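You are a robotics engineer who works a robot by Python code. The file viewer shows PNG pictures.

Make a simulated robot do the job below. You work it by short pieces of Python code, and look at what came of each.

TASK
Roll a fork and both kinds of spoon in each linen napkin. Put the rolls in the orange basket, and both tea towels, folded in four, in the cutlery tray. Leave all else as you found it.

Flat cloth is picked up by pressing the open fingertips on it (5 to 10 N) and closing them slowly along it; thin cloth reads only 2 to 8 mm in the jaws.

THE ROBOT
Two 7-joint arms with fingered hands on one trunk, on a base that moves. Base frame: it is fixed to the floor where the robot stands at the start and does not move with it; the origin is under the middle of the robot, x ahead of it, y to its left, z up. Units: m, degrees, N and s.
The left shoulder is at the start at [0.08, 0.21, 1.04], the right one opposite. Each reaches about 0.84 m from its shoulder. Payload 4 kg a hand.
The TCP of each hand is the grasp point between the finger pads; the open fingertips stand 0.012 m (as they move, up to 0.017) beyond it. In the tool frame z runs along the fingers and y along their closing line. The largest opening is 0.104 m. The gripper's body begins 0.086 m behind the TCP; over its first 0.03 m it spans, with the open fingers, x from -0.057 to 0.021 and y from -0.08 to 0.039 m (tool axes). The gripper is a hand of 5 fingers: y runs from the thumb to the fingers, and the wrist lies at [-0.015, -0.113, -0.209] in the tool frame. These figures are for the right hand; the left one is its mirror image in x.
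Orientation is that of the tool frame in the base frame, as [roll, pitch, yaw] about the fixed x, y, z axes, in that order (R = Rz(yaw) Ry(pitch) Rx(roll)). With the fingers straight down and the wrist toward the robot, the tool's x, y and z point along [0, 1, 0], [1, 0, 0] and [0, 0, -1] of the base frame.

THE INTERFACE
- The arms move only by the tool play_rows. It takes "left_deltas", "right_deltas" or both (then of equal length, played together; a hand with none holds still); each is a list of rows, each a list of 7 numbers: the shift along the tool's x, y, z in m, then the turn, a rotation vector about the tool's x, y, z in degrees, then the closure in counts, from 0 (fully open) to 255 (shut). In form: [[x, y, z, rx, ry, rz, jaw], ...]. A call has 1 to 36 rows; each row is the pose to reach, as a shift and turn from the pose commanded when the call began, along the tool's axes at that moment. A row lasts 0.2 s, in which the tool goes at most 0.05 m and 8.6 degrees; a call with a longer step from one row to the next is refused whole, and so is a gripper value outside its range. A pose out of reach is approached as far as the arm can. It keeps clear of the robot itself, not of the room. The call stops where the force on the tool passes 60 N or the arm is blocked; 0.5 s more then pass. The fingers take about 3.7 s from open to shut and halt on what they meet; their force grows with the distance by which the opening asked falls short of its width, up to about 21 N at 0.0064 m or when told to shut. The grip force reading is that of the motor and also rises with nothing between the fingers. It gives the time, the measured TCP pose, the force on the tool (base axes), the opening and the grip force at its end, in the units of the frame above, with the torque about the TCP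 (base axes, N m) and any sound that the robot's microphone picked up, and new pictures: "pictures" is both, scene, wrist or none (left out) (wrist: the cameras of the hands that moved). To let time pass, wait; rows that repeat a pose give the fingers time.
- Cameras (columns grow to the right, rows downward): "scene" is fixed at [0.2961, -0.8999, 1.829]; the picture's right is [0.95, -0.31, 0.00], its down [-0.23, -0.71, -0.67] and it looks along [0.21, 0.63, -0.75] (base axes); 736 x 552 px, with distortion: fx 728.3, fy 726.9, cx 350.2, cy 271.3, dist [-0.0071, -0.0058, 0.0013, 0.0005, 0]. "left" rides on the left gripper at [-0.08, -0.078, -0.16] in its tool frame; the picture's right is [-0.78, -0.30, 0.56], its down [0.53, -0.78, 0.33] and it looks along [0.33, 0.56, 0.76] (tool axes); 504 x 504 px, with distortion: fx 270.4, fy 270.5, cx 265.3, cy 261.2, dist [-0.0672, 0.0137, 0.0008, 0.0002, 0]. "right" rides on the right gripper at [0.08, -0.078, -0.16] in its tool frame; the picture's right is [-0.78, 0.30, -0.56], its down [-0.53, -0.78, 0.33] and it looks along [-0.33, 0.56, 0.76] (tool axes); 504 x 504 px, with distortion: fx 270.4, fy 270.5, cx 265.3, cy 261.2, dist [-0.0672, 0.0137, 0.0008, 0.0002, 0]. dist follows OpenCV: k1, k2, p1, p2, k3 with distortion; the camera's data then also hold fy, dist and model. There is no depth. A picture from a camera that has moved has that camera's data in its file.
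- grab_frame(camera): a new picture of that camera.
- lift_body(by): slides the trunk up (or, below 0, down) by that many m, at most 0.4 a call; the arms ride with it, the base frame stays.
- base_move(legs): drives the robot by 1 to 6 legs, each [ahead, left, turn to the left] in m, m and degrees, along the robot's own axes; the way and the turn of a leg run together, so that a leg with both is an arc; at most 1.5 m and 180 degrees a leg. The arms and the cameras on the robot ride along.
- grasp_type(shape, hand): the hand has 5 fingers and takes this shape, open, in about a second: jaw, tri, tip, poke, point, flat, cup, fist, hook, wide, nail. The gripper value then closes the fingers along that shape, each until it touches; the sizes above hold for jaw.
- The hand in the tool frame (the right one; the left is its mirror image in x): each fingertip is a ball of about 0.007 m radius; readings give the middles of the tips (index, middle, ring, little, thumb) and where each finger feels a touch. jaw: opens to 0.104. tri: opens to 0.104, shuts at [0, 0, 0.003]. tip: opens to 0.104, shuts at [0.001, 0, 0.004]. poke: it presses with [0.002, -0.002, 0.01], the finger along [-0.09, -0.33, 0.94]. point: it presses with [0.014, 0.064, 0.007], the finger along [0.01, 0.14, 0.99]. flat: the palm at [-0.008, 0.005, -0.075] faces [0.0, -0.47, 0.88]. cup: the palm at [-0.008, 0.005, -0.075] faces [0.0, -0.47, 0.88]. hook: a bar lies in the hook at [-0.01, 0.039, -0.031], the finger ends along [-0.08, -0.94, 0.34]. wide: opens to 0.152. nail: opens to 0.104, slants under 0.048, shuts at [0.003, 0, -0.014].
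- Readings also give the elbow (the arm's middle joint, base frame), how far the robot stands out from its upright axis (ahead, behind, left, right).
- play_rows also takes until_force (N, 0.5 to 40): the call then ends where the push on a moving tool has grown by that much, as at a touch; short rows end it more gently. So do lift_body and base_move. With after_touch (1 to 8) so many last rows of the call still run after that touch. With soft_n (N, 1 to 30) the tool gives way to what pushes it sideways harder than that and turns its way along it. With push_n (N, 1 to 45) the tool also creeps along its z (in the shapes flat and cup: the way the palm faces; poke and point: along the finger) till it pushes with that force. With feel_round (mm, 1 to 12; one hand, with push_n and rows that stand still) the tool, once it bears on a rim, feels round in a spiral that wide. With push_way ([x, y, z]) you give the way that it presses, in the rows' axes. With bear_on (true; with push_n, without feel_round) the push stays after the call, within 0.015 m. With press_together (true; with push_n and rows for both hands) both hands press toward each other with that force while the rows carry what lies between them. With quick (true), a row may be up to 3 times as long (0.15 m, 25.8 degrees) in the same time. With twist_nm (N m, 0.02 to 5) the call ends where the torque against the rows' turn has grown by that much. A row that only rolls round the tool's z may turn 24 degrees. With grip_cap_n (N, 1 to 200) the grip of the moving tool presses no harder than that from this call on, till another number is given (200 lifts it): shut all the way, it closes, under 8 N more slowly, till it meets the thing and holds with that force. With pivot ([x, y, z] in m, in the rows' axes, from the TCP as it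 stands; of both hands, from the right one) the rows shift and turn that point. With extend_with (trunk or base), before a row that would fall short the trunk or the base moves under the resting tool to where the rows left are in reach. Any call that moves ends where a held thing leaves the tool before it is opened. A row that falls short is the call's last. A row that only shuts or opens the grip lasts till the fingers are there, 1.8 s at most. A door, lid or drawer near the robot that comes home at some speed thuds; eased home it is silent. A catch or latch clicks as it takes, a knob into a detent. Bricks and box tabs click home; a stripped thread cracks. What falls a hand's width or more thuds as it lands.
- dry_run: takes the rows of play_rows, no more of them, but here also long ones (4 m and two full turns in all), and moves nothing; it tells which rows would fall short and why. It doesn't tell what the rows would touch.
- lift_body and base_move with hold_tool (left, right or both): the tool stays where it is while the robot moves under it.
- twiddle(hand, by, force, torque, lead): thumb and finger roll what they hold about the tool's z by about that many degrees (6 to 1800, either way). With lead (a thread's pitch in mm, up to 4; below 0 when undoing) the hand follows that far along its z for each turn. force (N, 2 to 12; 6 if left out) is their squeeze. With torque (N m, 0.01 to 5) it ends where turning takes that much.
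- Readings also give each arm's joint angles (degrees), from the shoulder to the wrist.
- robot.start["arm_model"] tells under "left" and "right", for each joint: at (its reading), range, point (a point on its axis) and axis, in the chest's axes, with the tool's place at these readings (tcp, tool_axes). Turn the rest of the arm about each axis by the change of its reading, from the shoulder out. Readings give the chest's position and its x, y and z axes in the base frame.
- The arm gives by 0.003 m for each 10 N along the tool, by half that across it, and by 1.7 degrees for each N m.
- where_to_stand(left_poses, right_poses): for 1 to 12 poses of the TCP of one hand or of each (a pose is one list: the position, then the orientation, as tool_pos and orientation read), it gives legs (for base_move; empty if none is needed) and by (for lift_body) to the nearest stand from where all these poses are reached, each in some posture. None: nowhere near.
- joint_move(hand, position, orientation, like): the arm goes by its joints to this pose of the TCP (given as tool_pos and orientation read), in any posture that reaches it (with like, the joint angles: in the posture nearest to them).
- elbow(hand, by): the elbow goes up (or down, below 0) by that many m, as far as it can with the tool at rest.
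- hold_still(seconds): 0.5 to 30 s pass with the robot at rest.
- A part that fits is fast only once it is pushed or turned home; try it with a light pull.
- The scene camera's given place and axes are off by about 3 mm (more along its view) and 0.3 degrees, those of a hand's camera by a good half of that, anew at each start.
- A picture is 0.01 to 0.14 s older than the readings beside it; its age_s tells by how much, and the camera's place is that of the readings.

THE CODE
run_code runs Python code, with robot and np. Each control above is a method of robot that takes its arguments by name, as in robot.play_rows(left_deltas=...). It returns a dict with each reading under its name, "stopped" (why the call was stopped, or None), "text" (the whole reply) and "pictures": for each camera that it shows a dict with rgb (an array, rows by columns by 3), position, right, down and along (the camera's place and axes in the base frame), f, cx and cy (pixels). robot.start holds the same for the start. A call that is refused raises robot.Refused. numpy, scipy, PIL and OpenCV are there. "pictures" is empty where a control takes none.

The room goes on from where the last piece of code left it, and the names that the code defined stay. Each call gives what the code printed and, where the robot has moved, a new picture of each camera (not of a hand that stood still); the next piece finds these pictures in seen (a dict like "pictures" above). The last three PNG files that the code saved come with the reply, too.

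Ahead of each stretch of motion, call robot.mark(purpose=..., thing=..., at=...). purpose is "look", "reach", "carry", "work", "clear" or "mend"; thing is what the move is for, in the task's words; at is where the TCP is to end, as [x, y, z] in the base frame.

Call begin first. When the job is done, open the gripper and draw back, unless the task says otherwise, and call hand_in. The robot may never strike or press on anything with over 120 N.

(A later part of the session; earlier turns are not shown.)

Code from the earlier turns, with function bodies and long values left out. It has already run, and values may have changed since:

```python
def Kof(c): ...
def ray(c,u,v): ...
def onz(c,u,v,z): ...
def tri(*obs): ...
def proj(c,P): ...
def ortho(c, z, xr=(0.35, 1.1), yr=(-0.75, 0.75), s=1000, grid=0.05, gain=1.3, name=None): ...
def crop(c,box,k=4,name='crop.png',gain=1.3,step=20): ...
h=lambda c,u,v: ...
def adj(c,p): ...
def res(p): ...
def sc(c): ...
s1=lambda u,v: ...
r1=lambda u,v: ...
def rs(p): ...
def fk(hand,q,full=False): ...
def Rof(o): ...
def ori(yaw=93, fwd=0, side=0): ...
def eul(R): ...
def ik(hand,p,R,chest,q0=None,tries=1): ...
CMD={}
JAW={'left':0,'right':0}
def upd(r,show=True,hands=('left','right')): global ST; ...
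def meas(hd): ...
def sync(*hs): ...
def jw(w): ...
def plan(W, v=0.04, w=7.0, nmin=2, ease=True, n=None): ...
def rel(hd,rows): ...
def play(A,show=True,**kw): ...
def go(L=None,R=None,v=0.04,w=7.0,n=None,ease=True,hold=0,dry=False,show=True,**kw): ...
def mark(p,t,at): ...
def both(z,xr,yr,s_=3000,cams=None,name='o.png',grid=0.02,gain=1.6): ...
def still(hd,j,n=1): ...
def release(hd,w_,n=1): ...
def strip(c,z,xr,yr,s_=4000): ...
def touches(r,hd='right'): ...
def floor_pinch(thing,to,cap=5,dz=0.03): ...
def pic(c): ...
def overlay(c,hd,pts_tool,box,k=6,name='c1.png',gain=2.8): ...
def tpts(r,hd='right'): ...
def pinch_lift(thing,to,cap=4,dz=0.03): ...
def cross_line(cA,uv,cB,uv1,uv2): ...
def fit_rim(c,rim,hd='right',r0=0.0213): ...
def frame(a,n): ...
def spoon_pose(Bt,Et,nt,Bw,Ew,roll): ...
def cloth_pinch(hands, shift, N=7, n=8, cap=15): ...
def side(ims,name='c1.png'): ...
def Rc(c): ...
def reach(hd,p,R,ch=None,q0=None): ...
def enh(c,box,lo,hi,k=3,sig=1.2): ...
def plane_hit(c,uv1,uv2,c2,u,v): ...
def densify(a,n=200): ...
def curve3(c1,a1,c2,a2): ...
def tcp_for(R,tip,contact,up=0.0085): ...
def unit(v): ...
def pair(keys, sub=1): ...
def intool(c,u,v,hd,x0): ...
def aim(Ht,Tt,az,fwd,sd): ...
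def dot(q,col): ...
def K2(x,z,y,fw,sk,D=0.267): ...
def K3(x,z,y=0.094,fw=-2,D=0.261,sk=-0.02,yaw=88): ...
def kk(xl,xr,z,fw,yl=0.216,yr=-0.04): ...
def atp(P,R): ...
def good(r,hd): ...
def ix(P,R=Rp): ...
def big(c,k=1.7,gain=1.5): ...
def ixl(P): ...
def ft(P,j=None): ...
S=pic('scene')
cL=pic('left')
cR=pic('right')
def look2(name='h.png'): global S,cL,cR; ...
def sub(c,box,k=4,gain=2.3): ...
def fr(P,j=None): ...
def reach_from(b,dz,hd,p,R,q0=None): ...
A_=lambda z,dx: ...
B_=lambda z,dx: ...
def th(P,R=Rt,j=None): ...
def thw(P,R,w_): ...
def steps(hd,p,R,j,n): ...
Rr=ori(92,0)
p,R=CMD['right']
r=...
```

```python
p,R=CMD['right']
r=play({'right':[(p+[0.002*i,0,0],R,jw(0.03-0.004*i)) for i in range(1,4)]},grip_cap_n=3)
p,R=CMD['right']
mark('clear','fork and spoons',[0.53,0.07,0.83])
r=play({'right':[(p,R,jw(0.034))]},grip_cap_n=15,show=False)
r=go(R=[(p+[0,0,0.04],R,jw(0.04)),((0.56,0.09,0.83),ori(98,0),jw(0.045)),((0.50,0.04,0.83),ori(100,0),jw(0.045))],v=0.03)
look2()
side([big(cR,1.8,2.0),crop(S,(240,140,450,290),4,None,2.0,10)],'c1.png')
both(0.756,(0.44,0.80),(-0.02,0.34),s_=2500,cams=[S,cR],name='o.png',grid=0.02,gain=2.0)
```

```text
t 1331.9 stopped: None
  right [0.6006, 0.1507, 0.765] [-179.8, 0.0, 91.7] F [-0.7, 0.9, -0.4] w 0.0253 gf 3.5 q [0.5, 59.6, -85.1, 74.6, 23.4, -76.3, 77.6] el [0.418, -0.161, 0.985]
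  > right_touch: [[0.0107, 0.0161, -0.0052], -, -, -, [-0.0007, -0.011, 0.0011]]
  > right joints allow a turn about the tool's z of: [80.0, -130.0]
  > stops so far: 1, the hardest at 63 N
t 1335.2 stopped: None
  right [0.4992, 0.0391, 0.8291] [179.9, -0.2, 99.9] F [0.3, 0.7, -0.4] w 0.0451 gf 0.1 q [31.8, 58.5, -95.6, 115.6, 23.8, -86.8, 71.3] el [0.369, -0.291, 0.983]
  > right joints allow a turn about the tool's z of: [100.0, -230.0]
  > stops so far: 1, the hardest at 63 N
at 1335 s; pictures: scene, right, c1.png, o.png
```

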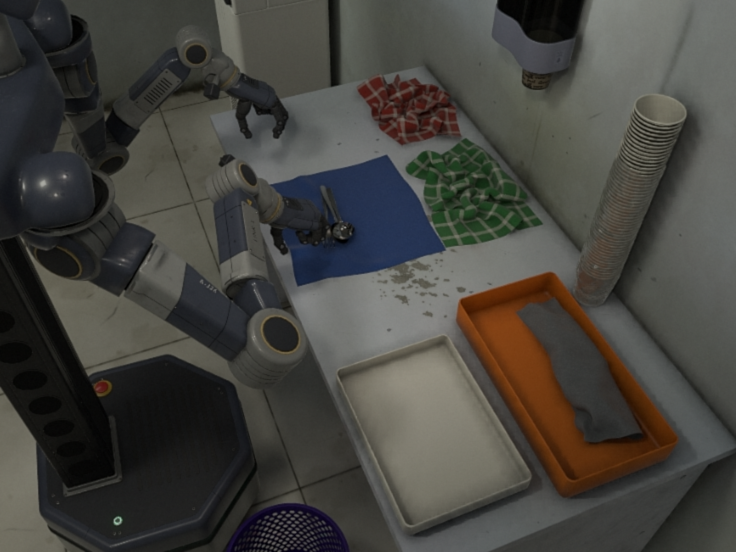

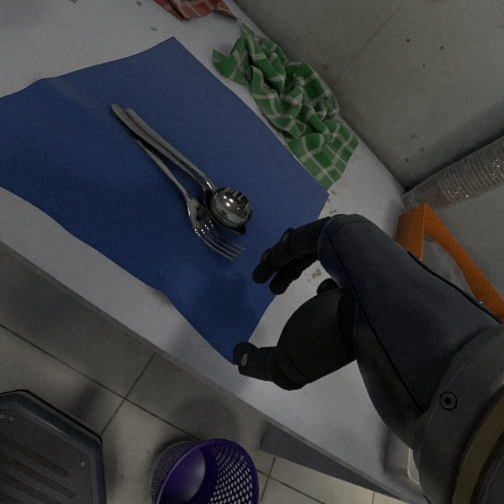

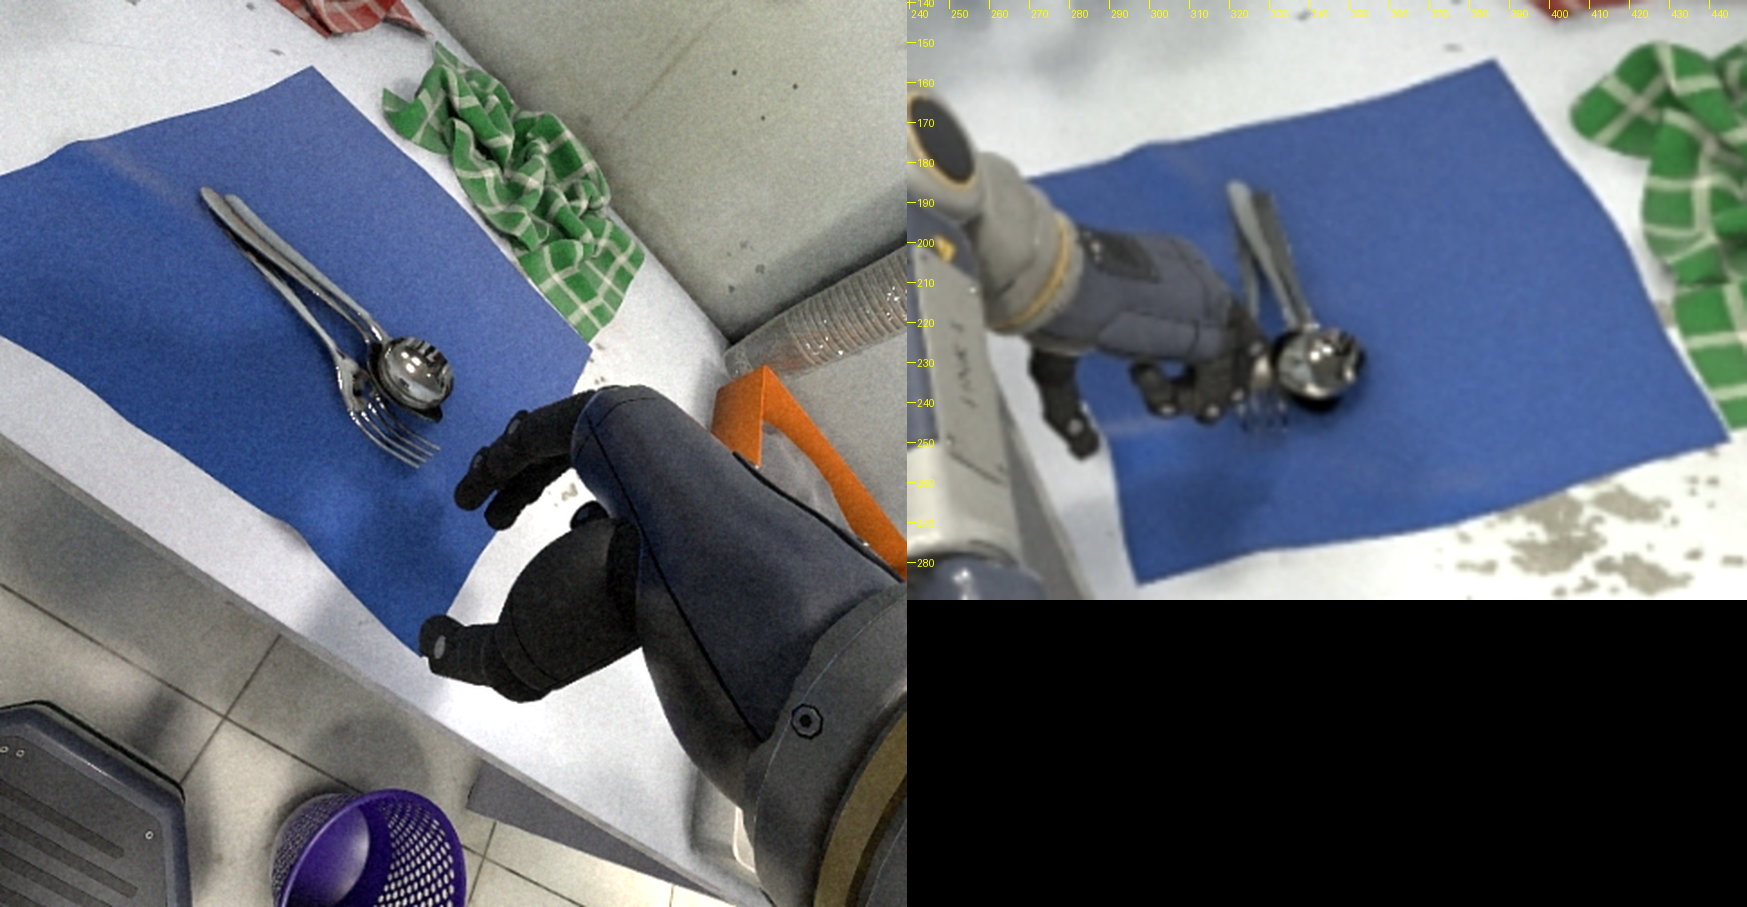

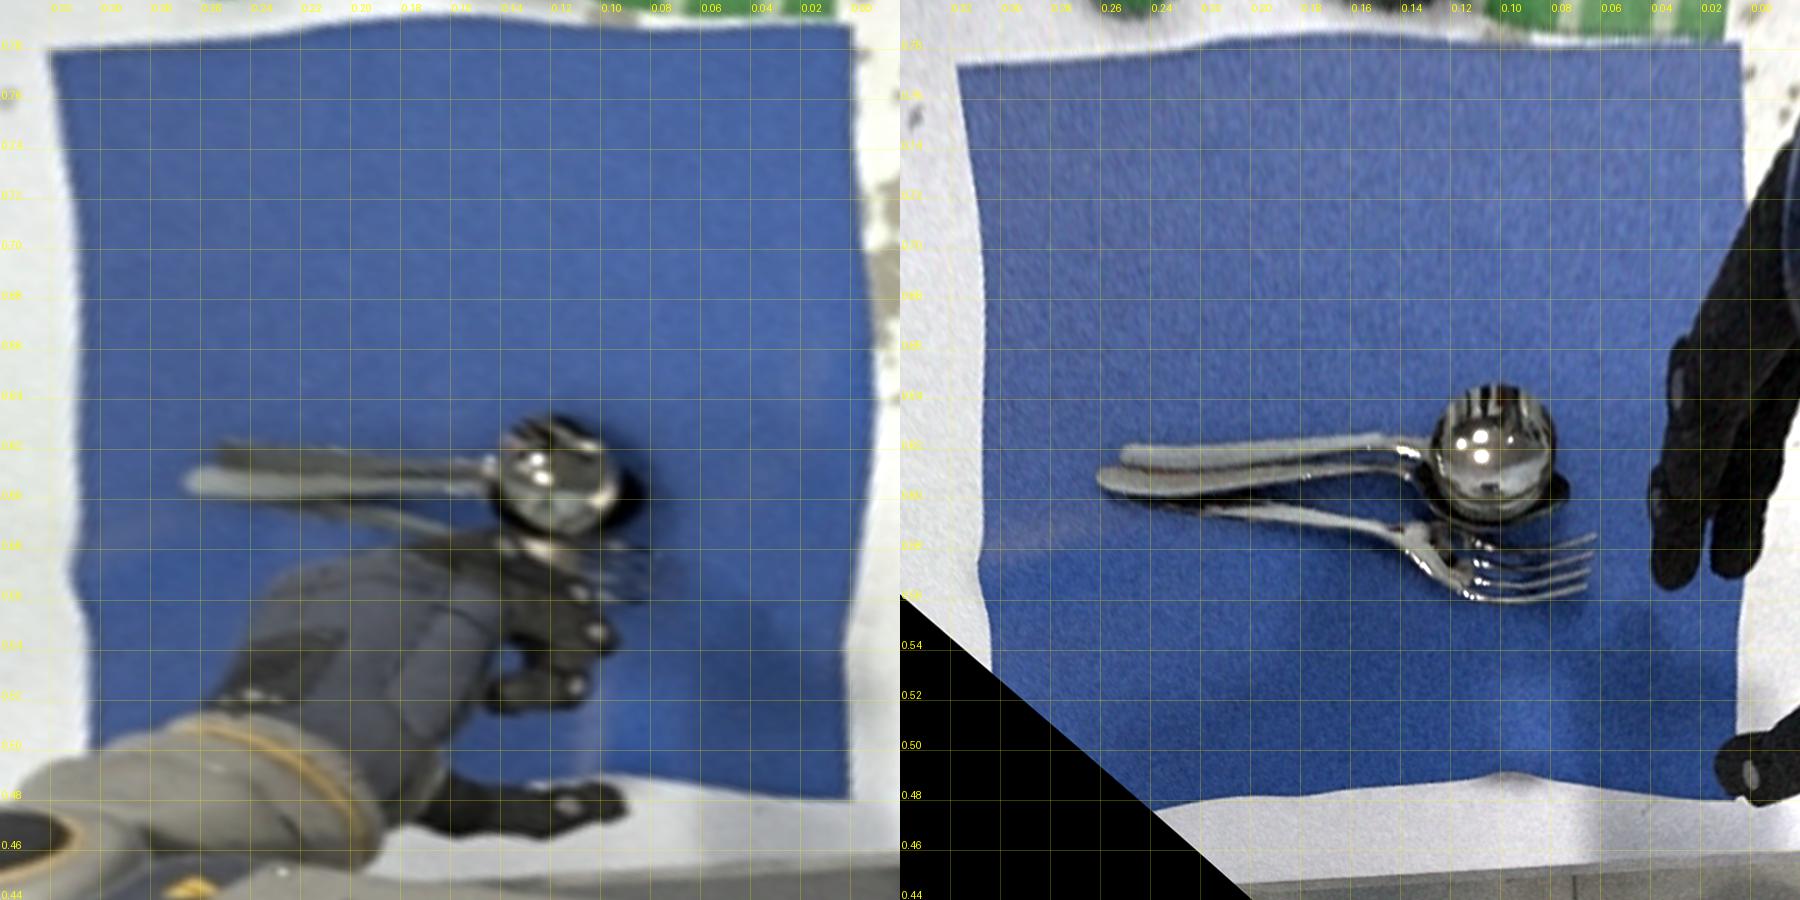

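```python
for hd,yw,y in (('left',12,0.268),('right',172,0.04)):
    for x,z in ((0.495,0.765),(0.57,0.84),(0.64,0.775)):
        print(hd,x,z,reach(hd,[x,y,z],ori(yw,0)))
RL=ori(12,0);RR=ori(172,0)
r=go(L=[((0.50,0.31,0.83),ori(45,0),None),((0.489,0.269,0.80),RL,jw(0.045))],R=[((0.50,0.04,0.82),ori(136,0),None),((0.50,0.040,0.80),RR,jw(0.045))],dry=True)
```

```text
left 0.495 0.765 ([72, 48, -88, 95, 80, -75, -61], np.float64(0.0), 35, [0.21, 0.5, 0.94])
left 0.57 0.84 ([55, 63, -77, 83, 92, -77, -57], np.float64(0.0), 38, [0.3, 0.51, 1.0])
left 0.64 0.775 ([40, 58, -67, 58, 86, -76, -71], np.float64(0.0), 39, [0.34, 0.46, 0.97])
right 0.495 0.765 ([44, 48, -88, 95, 70, -64, -38], np.float64(0.0), 51, [0.31, -0.31, 0.94])
right 0.57 0.84 ([33, 62, -77, 83, 83, -69, -40], np.float64(0.0), 46, [0.37, -0.3, 1.0])
right 0.64 0.775 ([20, 58, -68, 58, 82, -67, -58], np.float64(0.0), 48, [0.39, -0.24, 0.97])
13 rows; every row is in reach
left fingertips at the last pose, as now bent (base frame): [[0.486, 0.238, 0.795], [0.502, 0.242, 0.795], [0.512, 0.281, 0.855], [0.523, 0.284, 0.861], [0.482, 0.298, 0.796]]
right fingertips at the last pose, as now bent (base frame): [[0.495, 0.071, 0.795], [0.512, 0.068, 0.795], [0.523, 0.029, 0.854], [0.535, 0.026, 0.861], [0.495, 0.01, 0.796]]
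at 1335 s; pictures: scene
```

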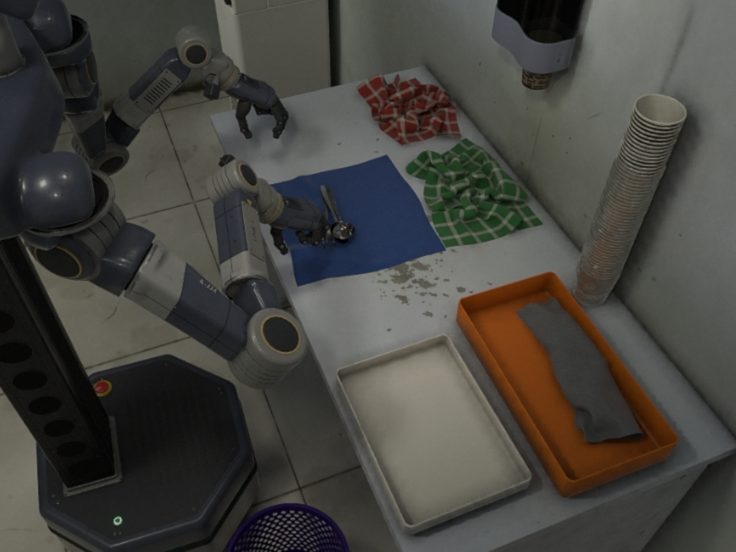

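```python
mark('reach','linen napkin',[0.50,0.04,0.766])
r=go(L=[((0.50,0.31,0.83),ori(45,0),None),((0.489,0.269,0.795),RL,jw(0.045))],R=[((0.50,0.04,0.82),ori(136,0),None),((0.50,0.040,0.795),RR,jw(0.045))])
look2()
side([big(cL,1.8,2.0),big(cR,1.8,2.0)],'c1.png')
both(0.753,(0.43,0.67),(-0.03,0.35),s_=3000,cams=[cL,cR],name='o.png',grid=0.02,gain=2.0)
```

```text
t 1338.1 stopped: None
  left [0.4884, 0.2686, 0.7938] [-179.9, 0.3, 11.9] F [-0.5, 0.0, 0.5] w 0.0433 gf 0.0 q [66.7, 34.0, -67.0, 99.0, 67.6, -94.5, -61.4] el [0.208, 0.436, 0.885]
  right [0.4997, 0.0393, 0.7947] [179.6, -0.2, 172.0] F [-0.3, 0.0, -0.4] w 0.0451 gf 0.0 q [41.0, 72.5, -103.4, 97.2, 89.3, -45.8, -31.1] el [0.365, -0.343, 1.052]
  > left joints allow a turn about the tool's z of: [150.0, -170.0]
  > right joints allow a turn about the tool's z of: [170.0, -160.0]
  > stops so far: 1, the hardest at 63 N
at 1338 s; pictures: scene, right, left, c1.png, o.png
```

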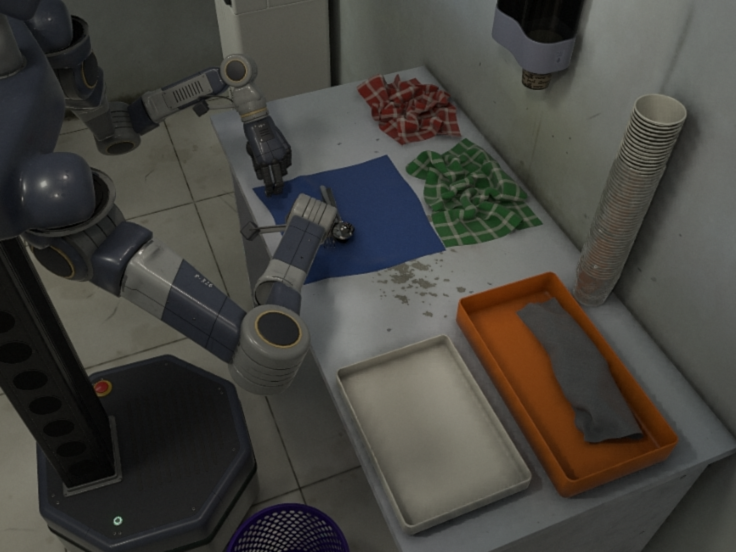

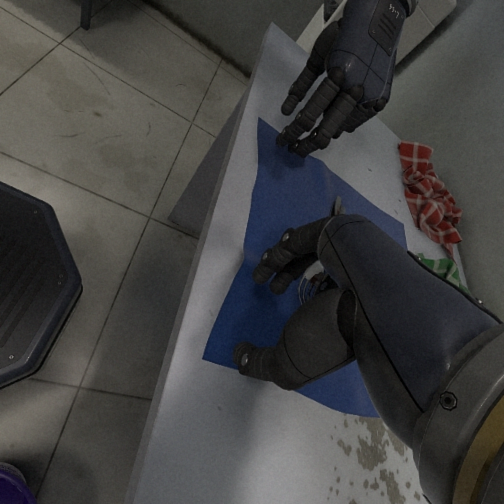

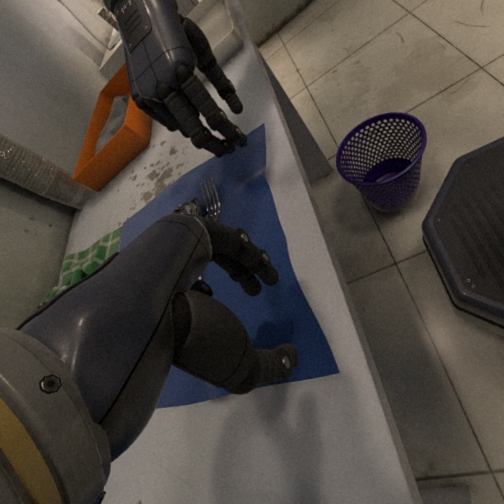

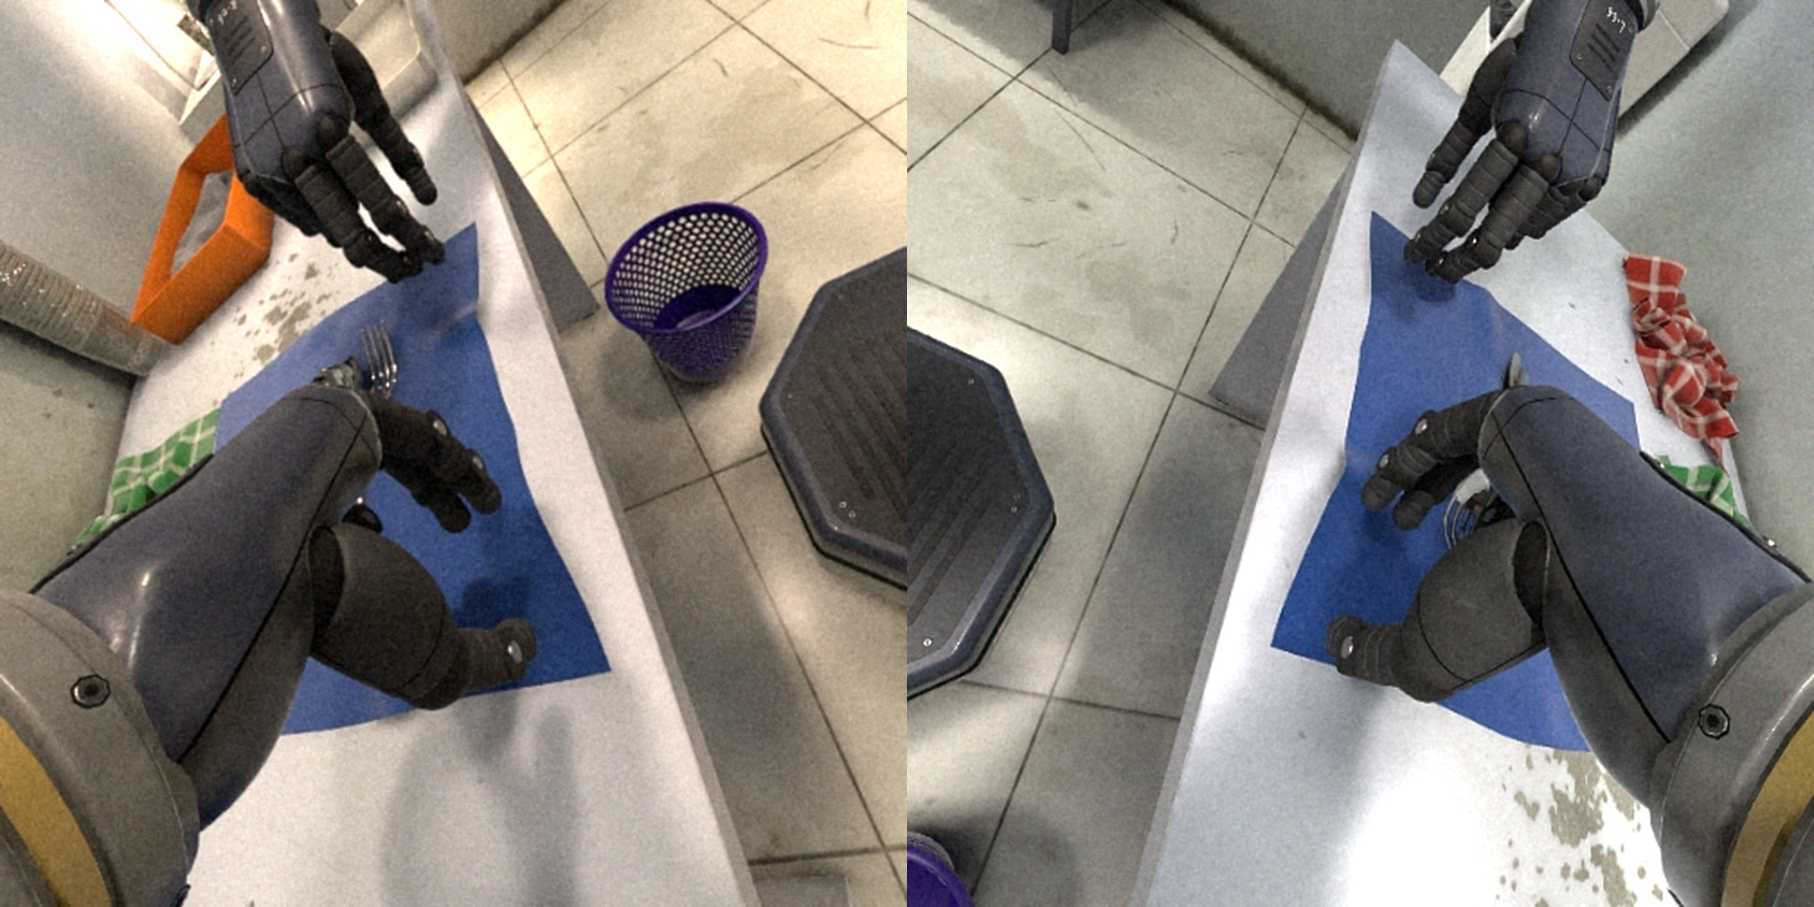

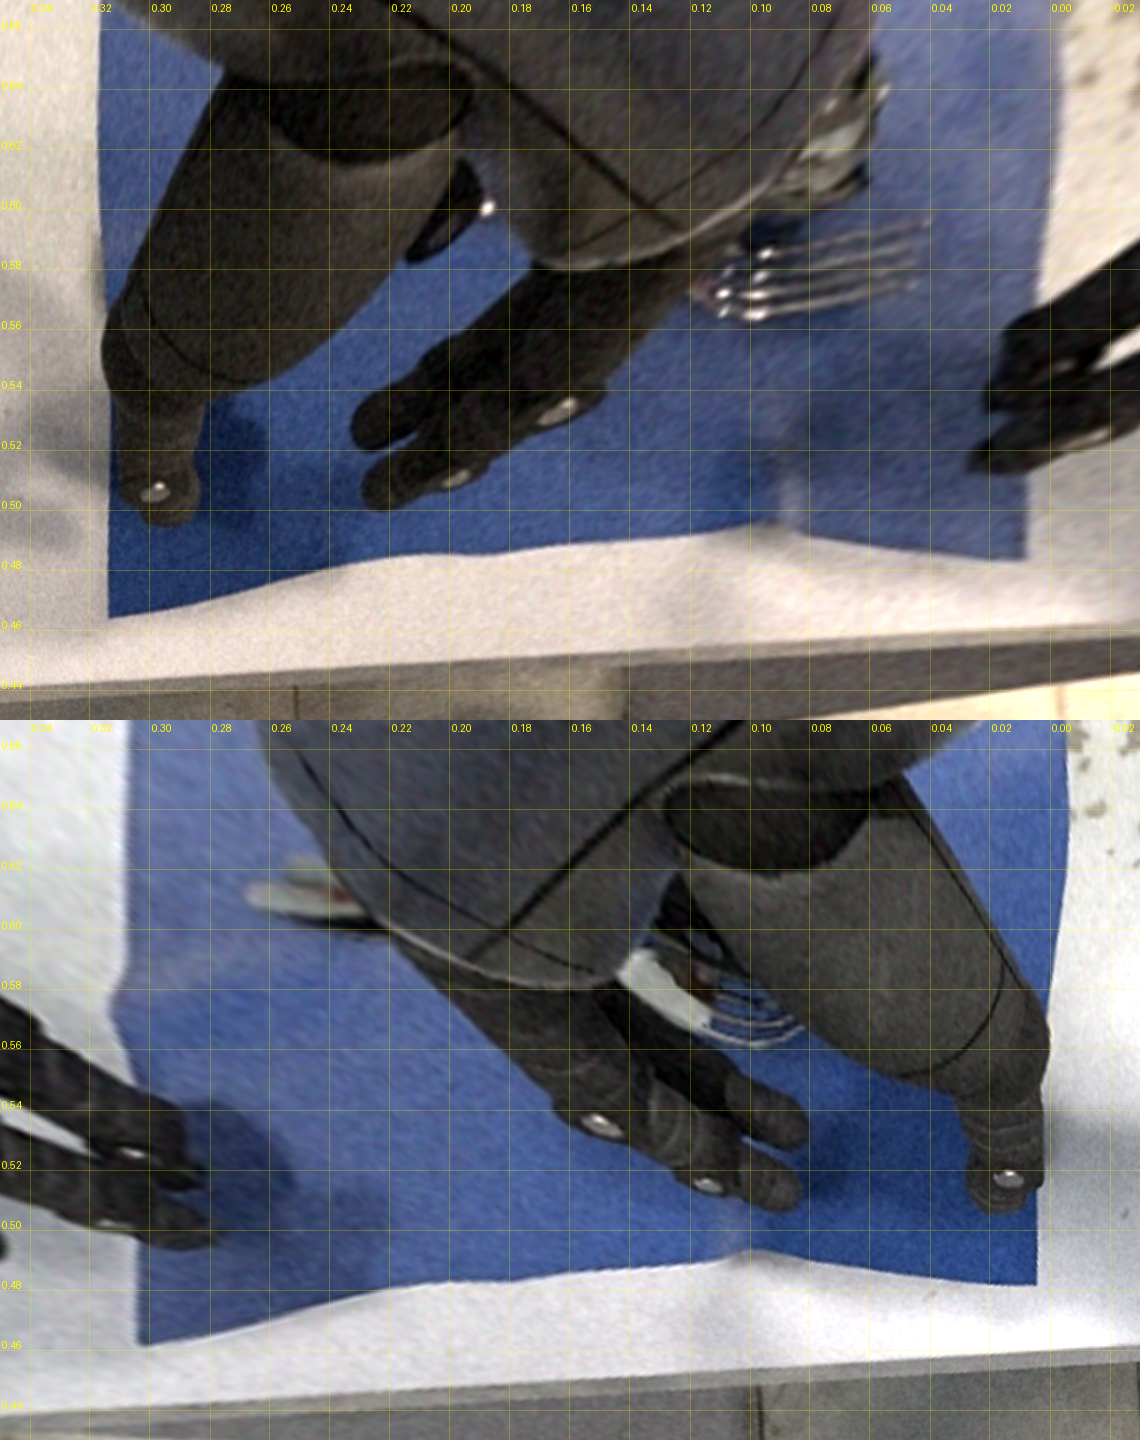

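```python
r=go(L=[((0.491,0.275,0.766),RL,None)],R=[((0.501,0.042,0.766),RR,None)],v=0.02,show=False)
mark('work','linen napkin',[0.635,0.06,0.78])
r=cloth_pinch(['left','right'],{'left':RL.apply([0,0.019,0]),'right':RR.apply([0,0.019,0])},N=10,n=11,cap=16)
print(good(r,'left'),good(r,'right'))
pL,_=CMD['left'];pR,_=CMD['right']
r=go(L=[(pL+[0.003,0,0.025],RL,255)],R=[(pR+[0.003,0,0.025],RR,255)],v=0.01);sync()
print(good(r,'left'),good(r,'right'))
look2()
side([big(cL,1.8,2.0),big(cR,1.8,2.0)],'c1.png')
crop(S,(220,130,450,310),5,'a.png',2.0,10)
```

```text
t 1340.2 stopped: None
  left [0.4899, 0.2747, 0.7621] [180.0, 0.2, 12.0] F [-0.1, -0.1, 9.6] w 0.0444 gf 0.1 q [68.5, 31.1, -68.7, 94.8, 65.0, -92.0, -67.1] el [0.198, 0.426, 0.877]
  right [0.501, 0.0415, 0.7621] [179.7, 0.0, 171.8] F [0.5, 0.7, 11.4] w 0.046 gf 0.0 q [40.2, 68.3, -105.6, 93.3, 86.9, -43.6, -33.4] el [0.363, -0.335, 1.032]
  > left_mean force: [0.29, 0.15, 5.76]
  > right_mean force: [0.26, 0.59, 7.31]
  > left joints allow a turn about the tool's z of: [150.0, -170.0]
  > right joints allow a turn about the tool's z of: [120.0, -150.0]
  > stops so far: 1, the hardest at 63 N
t 1343.5 stopped: None
  left [0.4945, 0.2565, 0.7618] [179.9, 0.2, 12.0] F [-0.7, 1.1, 8.8] w 0.0 gf 15.6 q [65.6, 30.7, -68.7, 95.1, 64.0, -90.4, -64.7] el [0.205, 0.423, 0.876]
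  right [0.5038, 0.061, 0.7614] [179.6, -0.1, 171.7] F [-1.0, -2.4, 11.1] w 0.0062 gf 16.2 q [36.5, 67.7, -104.6, 91.7, 85.3, -43.2, -30.7] el [0.374, -0.321, 1.029]
  > left_mean force: [-0.66, 0.91, 11.21]
  > right_mean force: [-1.12, -2.54, 10.79]
  > left joints allow a turn about the tool's z of: [150.0, -170.0]
  > right joints allow a turn about the tool's z of: [180.0, -150.0]
  > stops so far: 1, the hardest at 63 N
left [[-0.0109, 0.0021, 0.0034], [0.0101, -0.003, 0.0028], [0.025, -0.0075, -0.0582], [0.0366, -0.0074, -0.0651], [-0.0008, -0.0001, 0.0039]]
right [[0.0083, 0.0063, 0.0032], [-0.0083, 0.0067, 0.002], [-0.0249, -0.0034, -0.0647], [-0.0373, -0.0057, -0.0691], [-0.0004, -0.0062, 0.0006]]
(0.0103, 0.0103) (0.0152, 0.0154)
t 1345.2 stopped: stopped in row 5 (right hand): the held thing left the tool; the commanded pose is now the measured one
  left [0.4973, 0.2565, 0.7838] [179.9, 0.3, 12.0] F [0.0, -0.5, 1.0] w 0.0 gf 2.7 q [63.7, 33.1, -66.5, 97.0, 66.0, -92.4, -61.4] el [0.214, 0.43, 0.882]
  right [0.5068, 0.0601, 0.7808] [-179.6, -0.2, 172.4] F [-0.4, 0.4, -2.0] w 0.0013 gf 16.6 q [36.0, 70.0, -102.3, 93.0, 86.6, -46.2, -29.6] el [0.378, -0.322, 1.039]
  > left joints allow a turn about the tool's z of: [150.0, -170.0]
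  > right joints allow a turn about the tool's z of: [120.0, -150.0]
  > stops so far: 1, the hardest at 63 N
  > stopped in row 5 (right hand): the held thing left the tool; the commanded pose is now the measured one
(0.0099, 0.0099) (0.01, 0.0101)
at 1345 s; pictures: scene, right, left, c1.png, a.png
```

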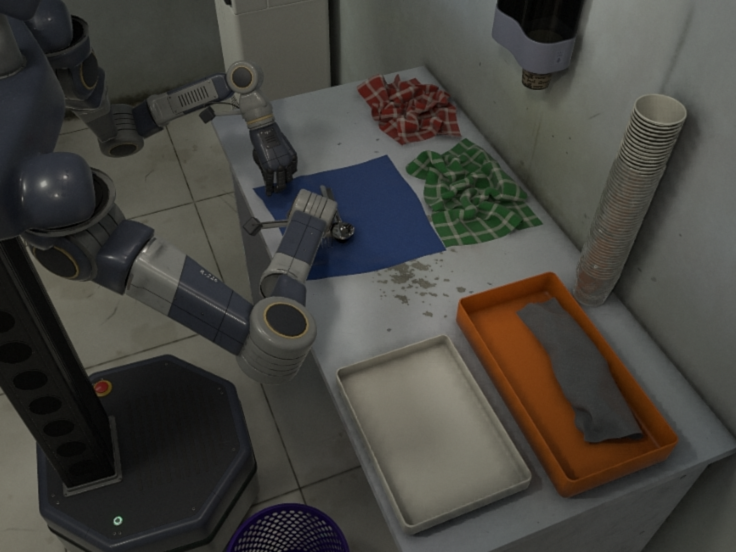

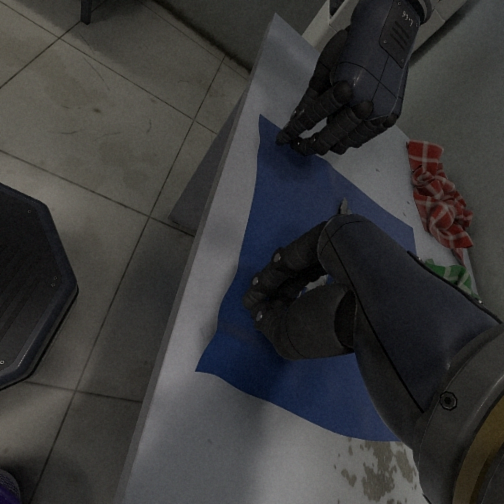

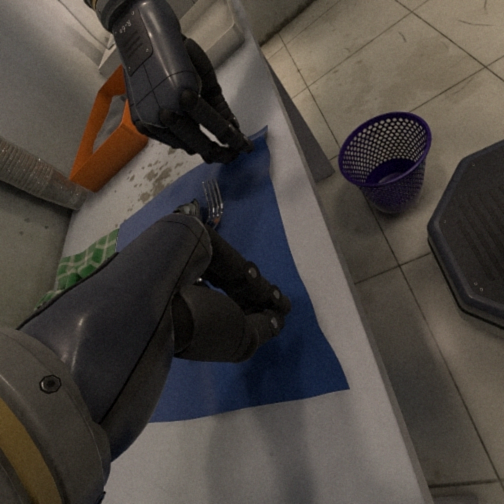

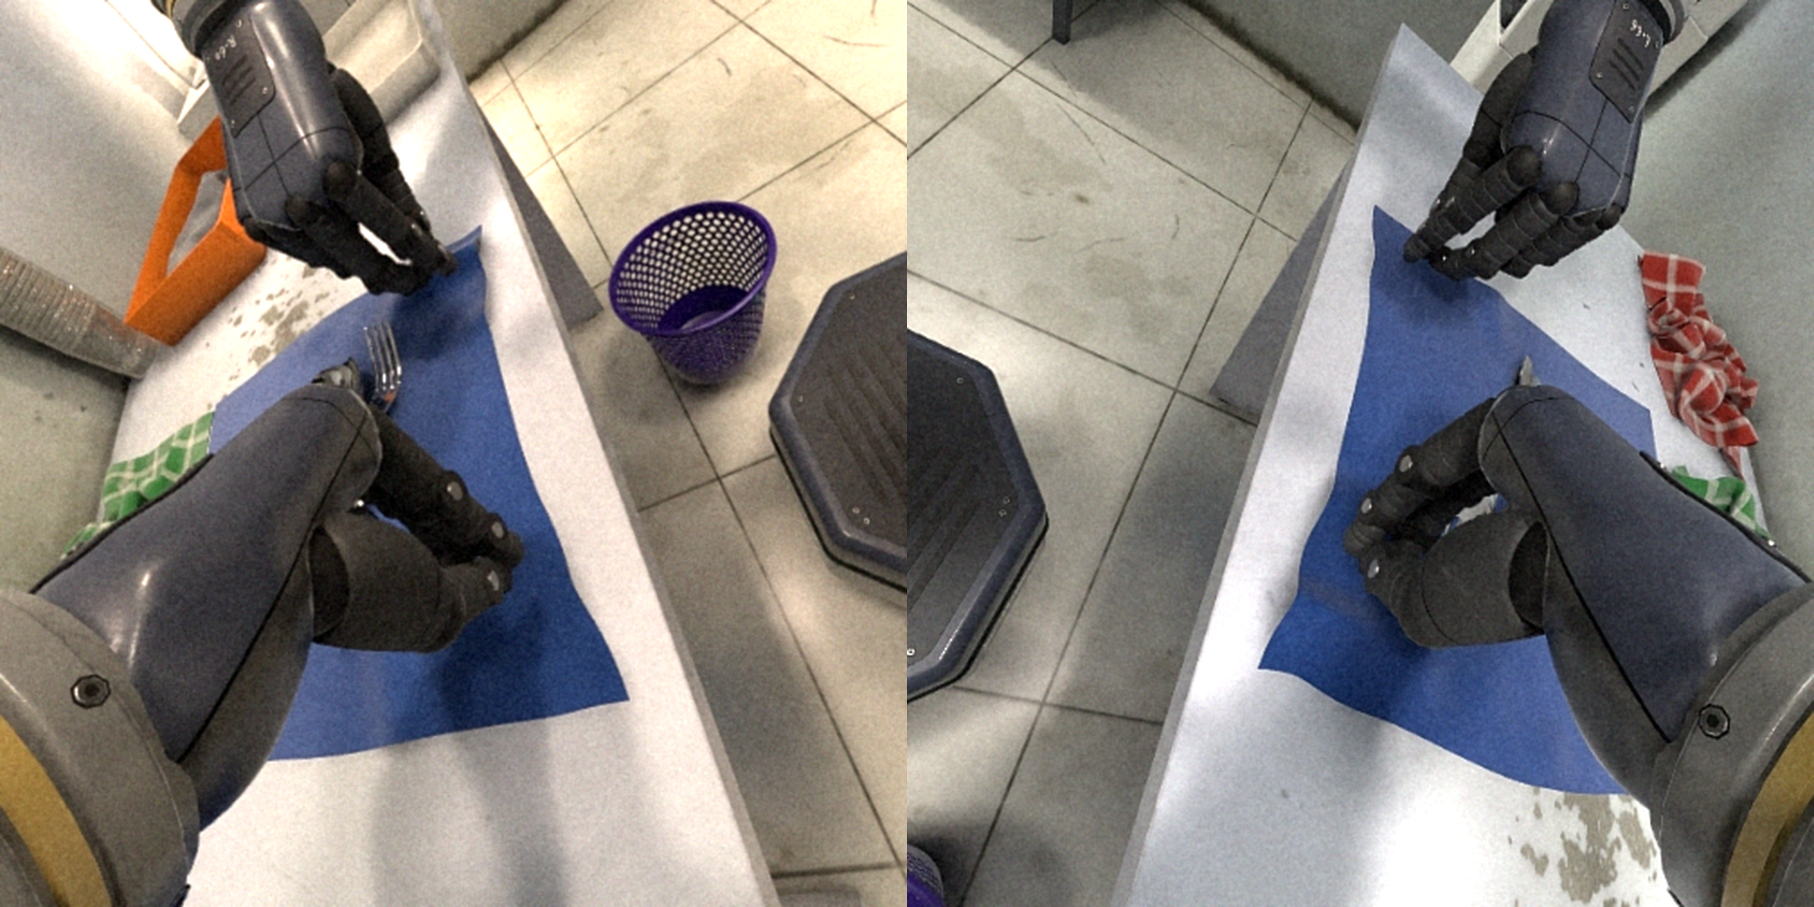

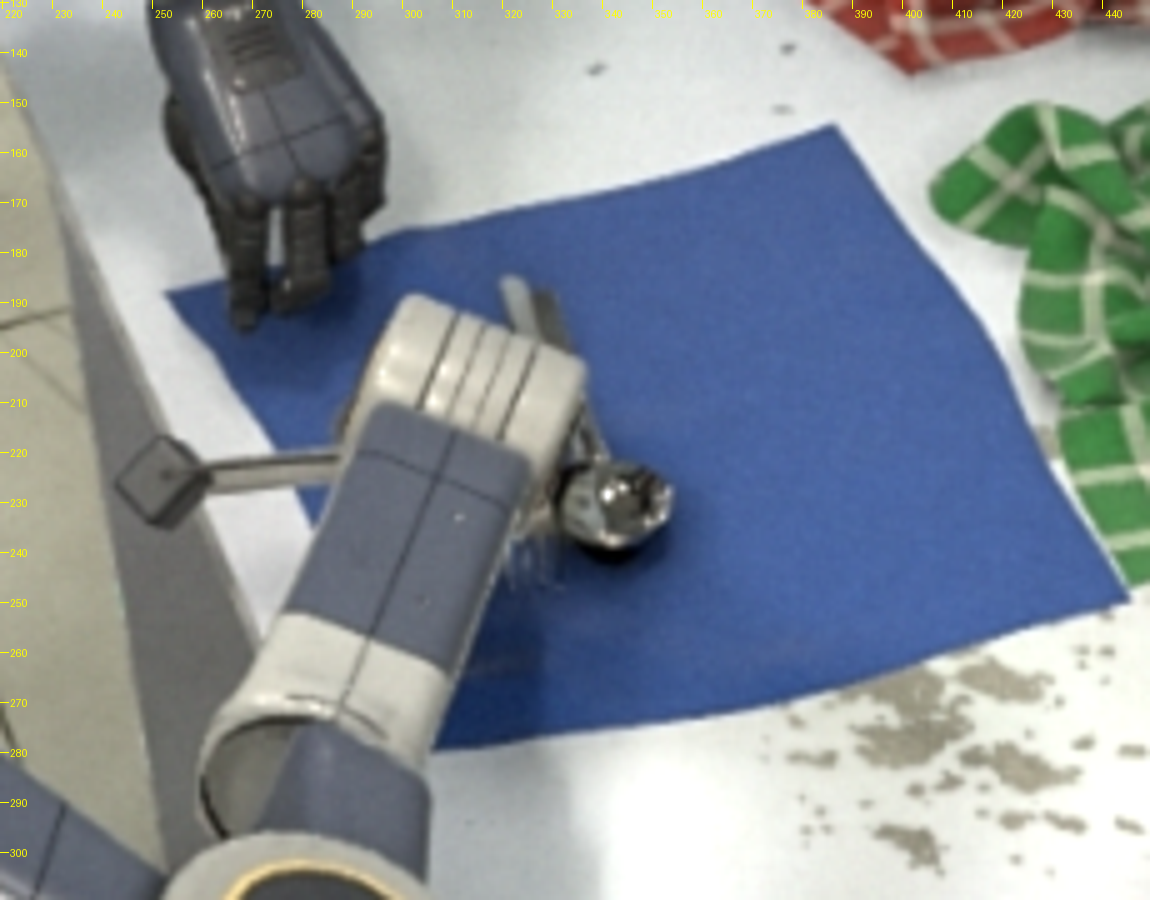

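```python
RL=ori(92,0);RR=ori(96,0)
mark('mend','linen napkin',[0.522,0.045,0.766])
r=go(L=[((0.50,0.268,0.80),ori(50,0),jw(0.03)),((0.509,0.275,0.795),RL,jw(0.045))],R=[((0.515,0.052,0.80),ori(135,0),jw(0.03)),((0.522,0.045,0.795),RR,jw(0.045))])
look2()
side([big(cL,1.8,2.0),big(cR,1.8,2.0)],'c1.png')
both(0.753,(0.43,0.67),(-0.03,0.35),s_=3000,cams=[cL,cR],name='o.png',grid=0.02,gain=2.0)
```

```text
t 1348.5 stopped: None
  left [0.5091, 0.2749, 0.7954] [-179.8, -0.2, 92.1] F [-0.8, -0.3, 2.6] w 0.0431 gf 0.2 q [70.0, 2.0, -70.0, 119.5, 0.1, -83.3, 2.7] el [0.145, 0.291, 0.838]
  right [0.5219, 0.0455, 0.7953] [-179.9, -0.2, 96.1] F [-0.9, -0.3, -0.7] w 0.0444 gf 0.1 q [29.3, 54.5, -95.8, 107.6, 19.3, -83.9, 72.5] el [0.365, -0.277, 0.965]
  > left joints allow a turn about the tool's z of: [220.0, -60.0]
  > right joints allow a turn about the tool's z of: [100.0, -220.0]
  > stops so far: 1, the hardest at 63 N
at 1348 s; pictures: scene, right, left, c1.png, o.png
```

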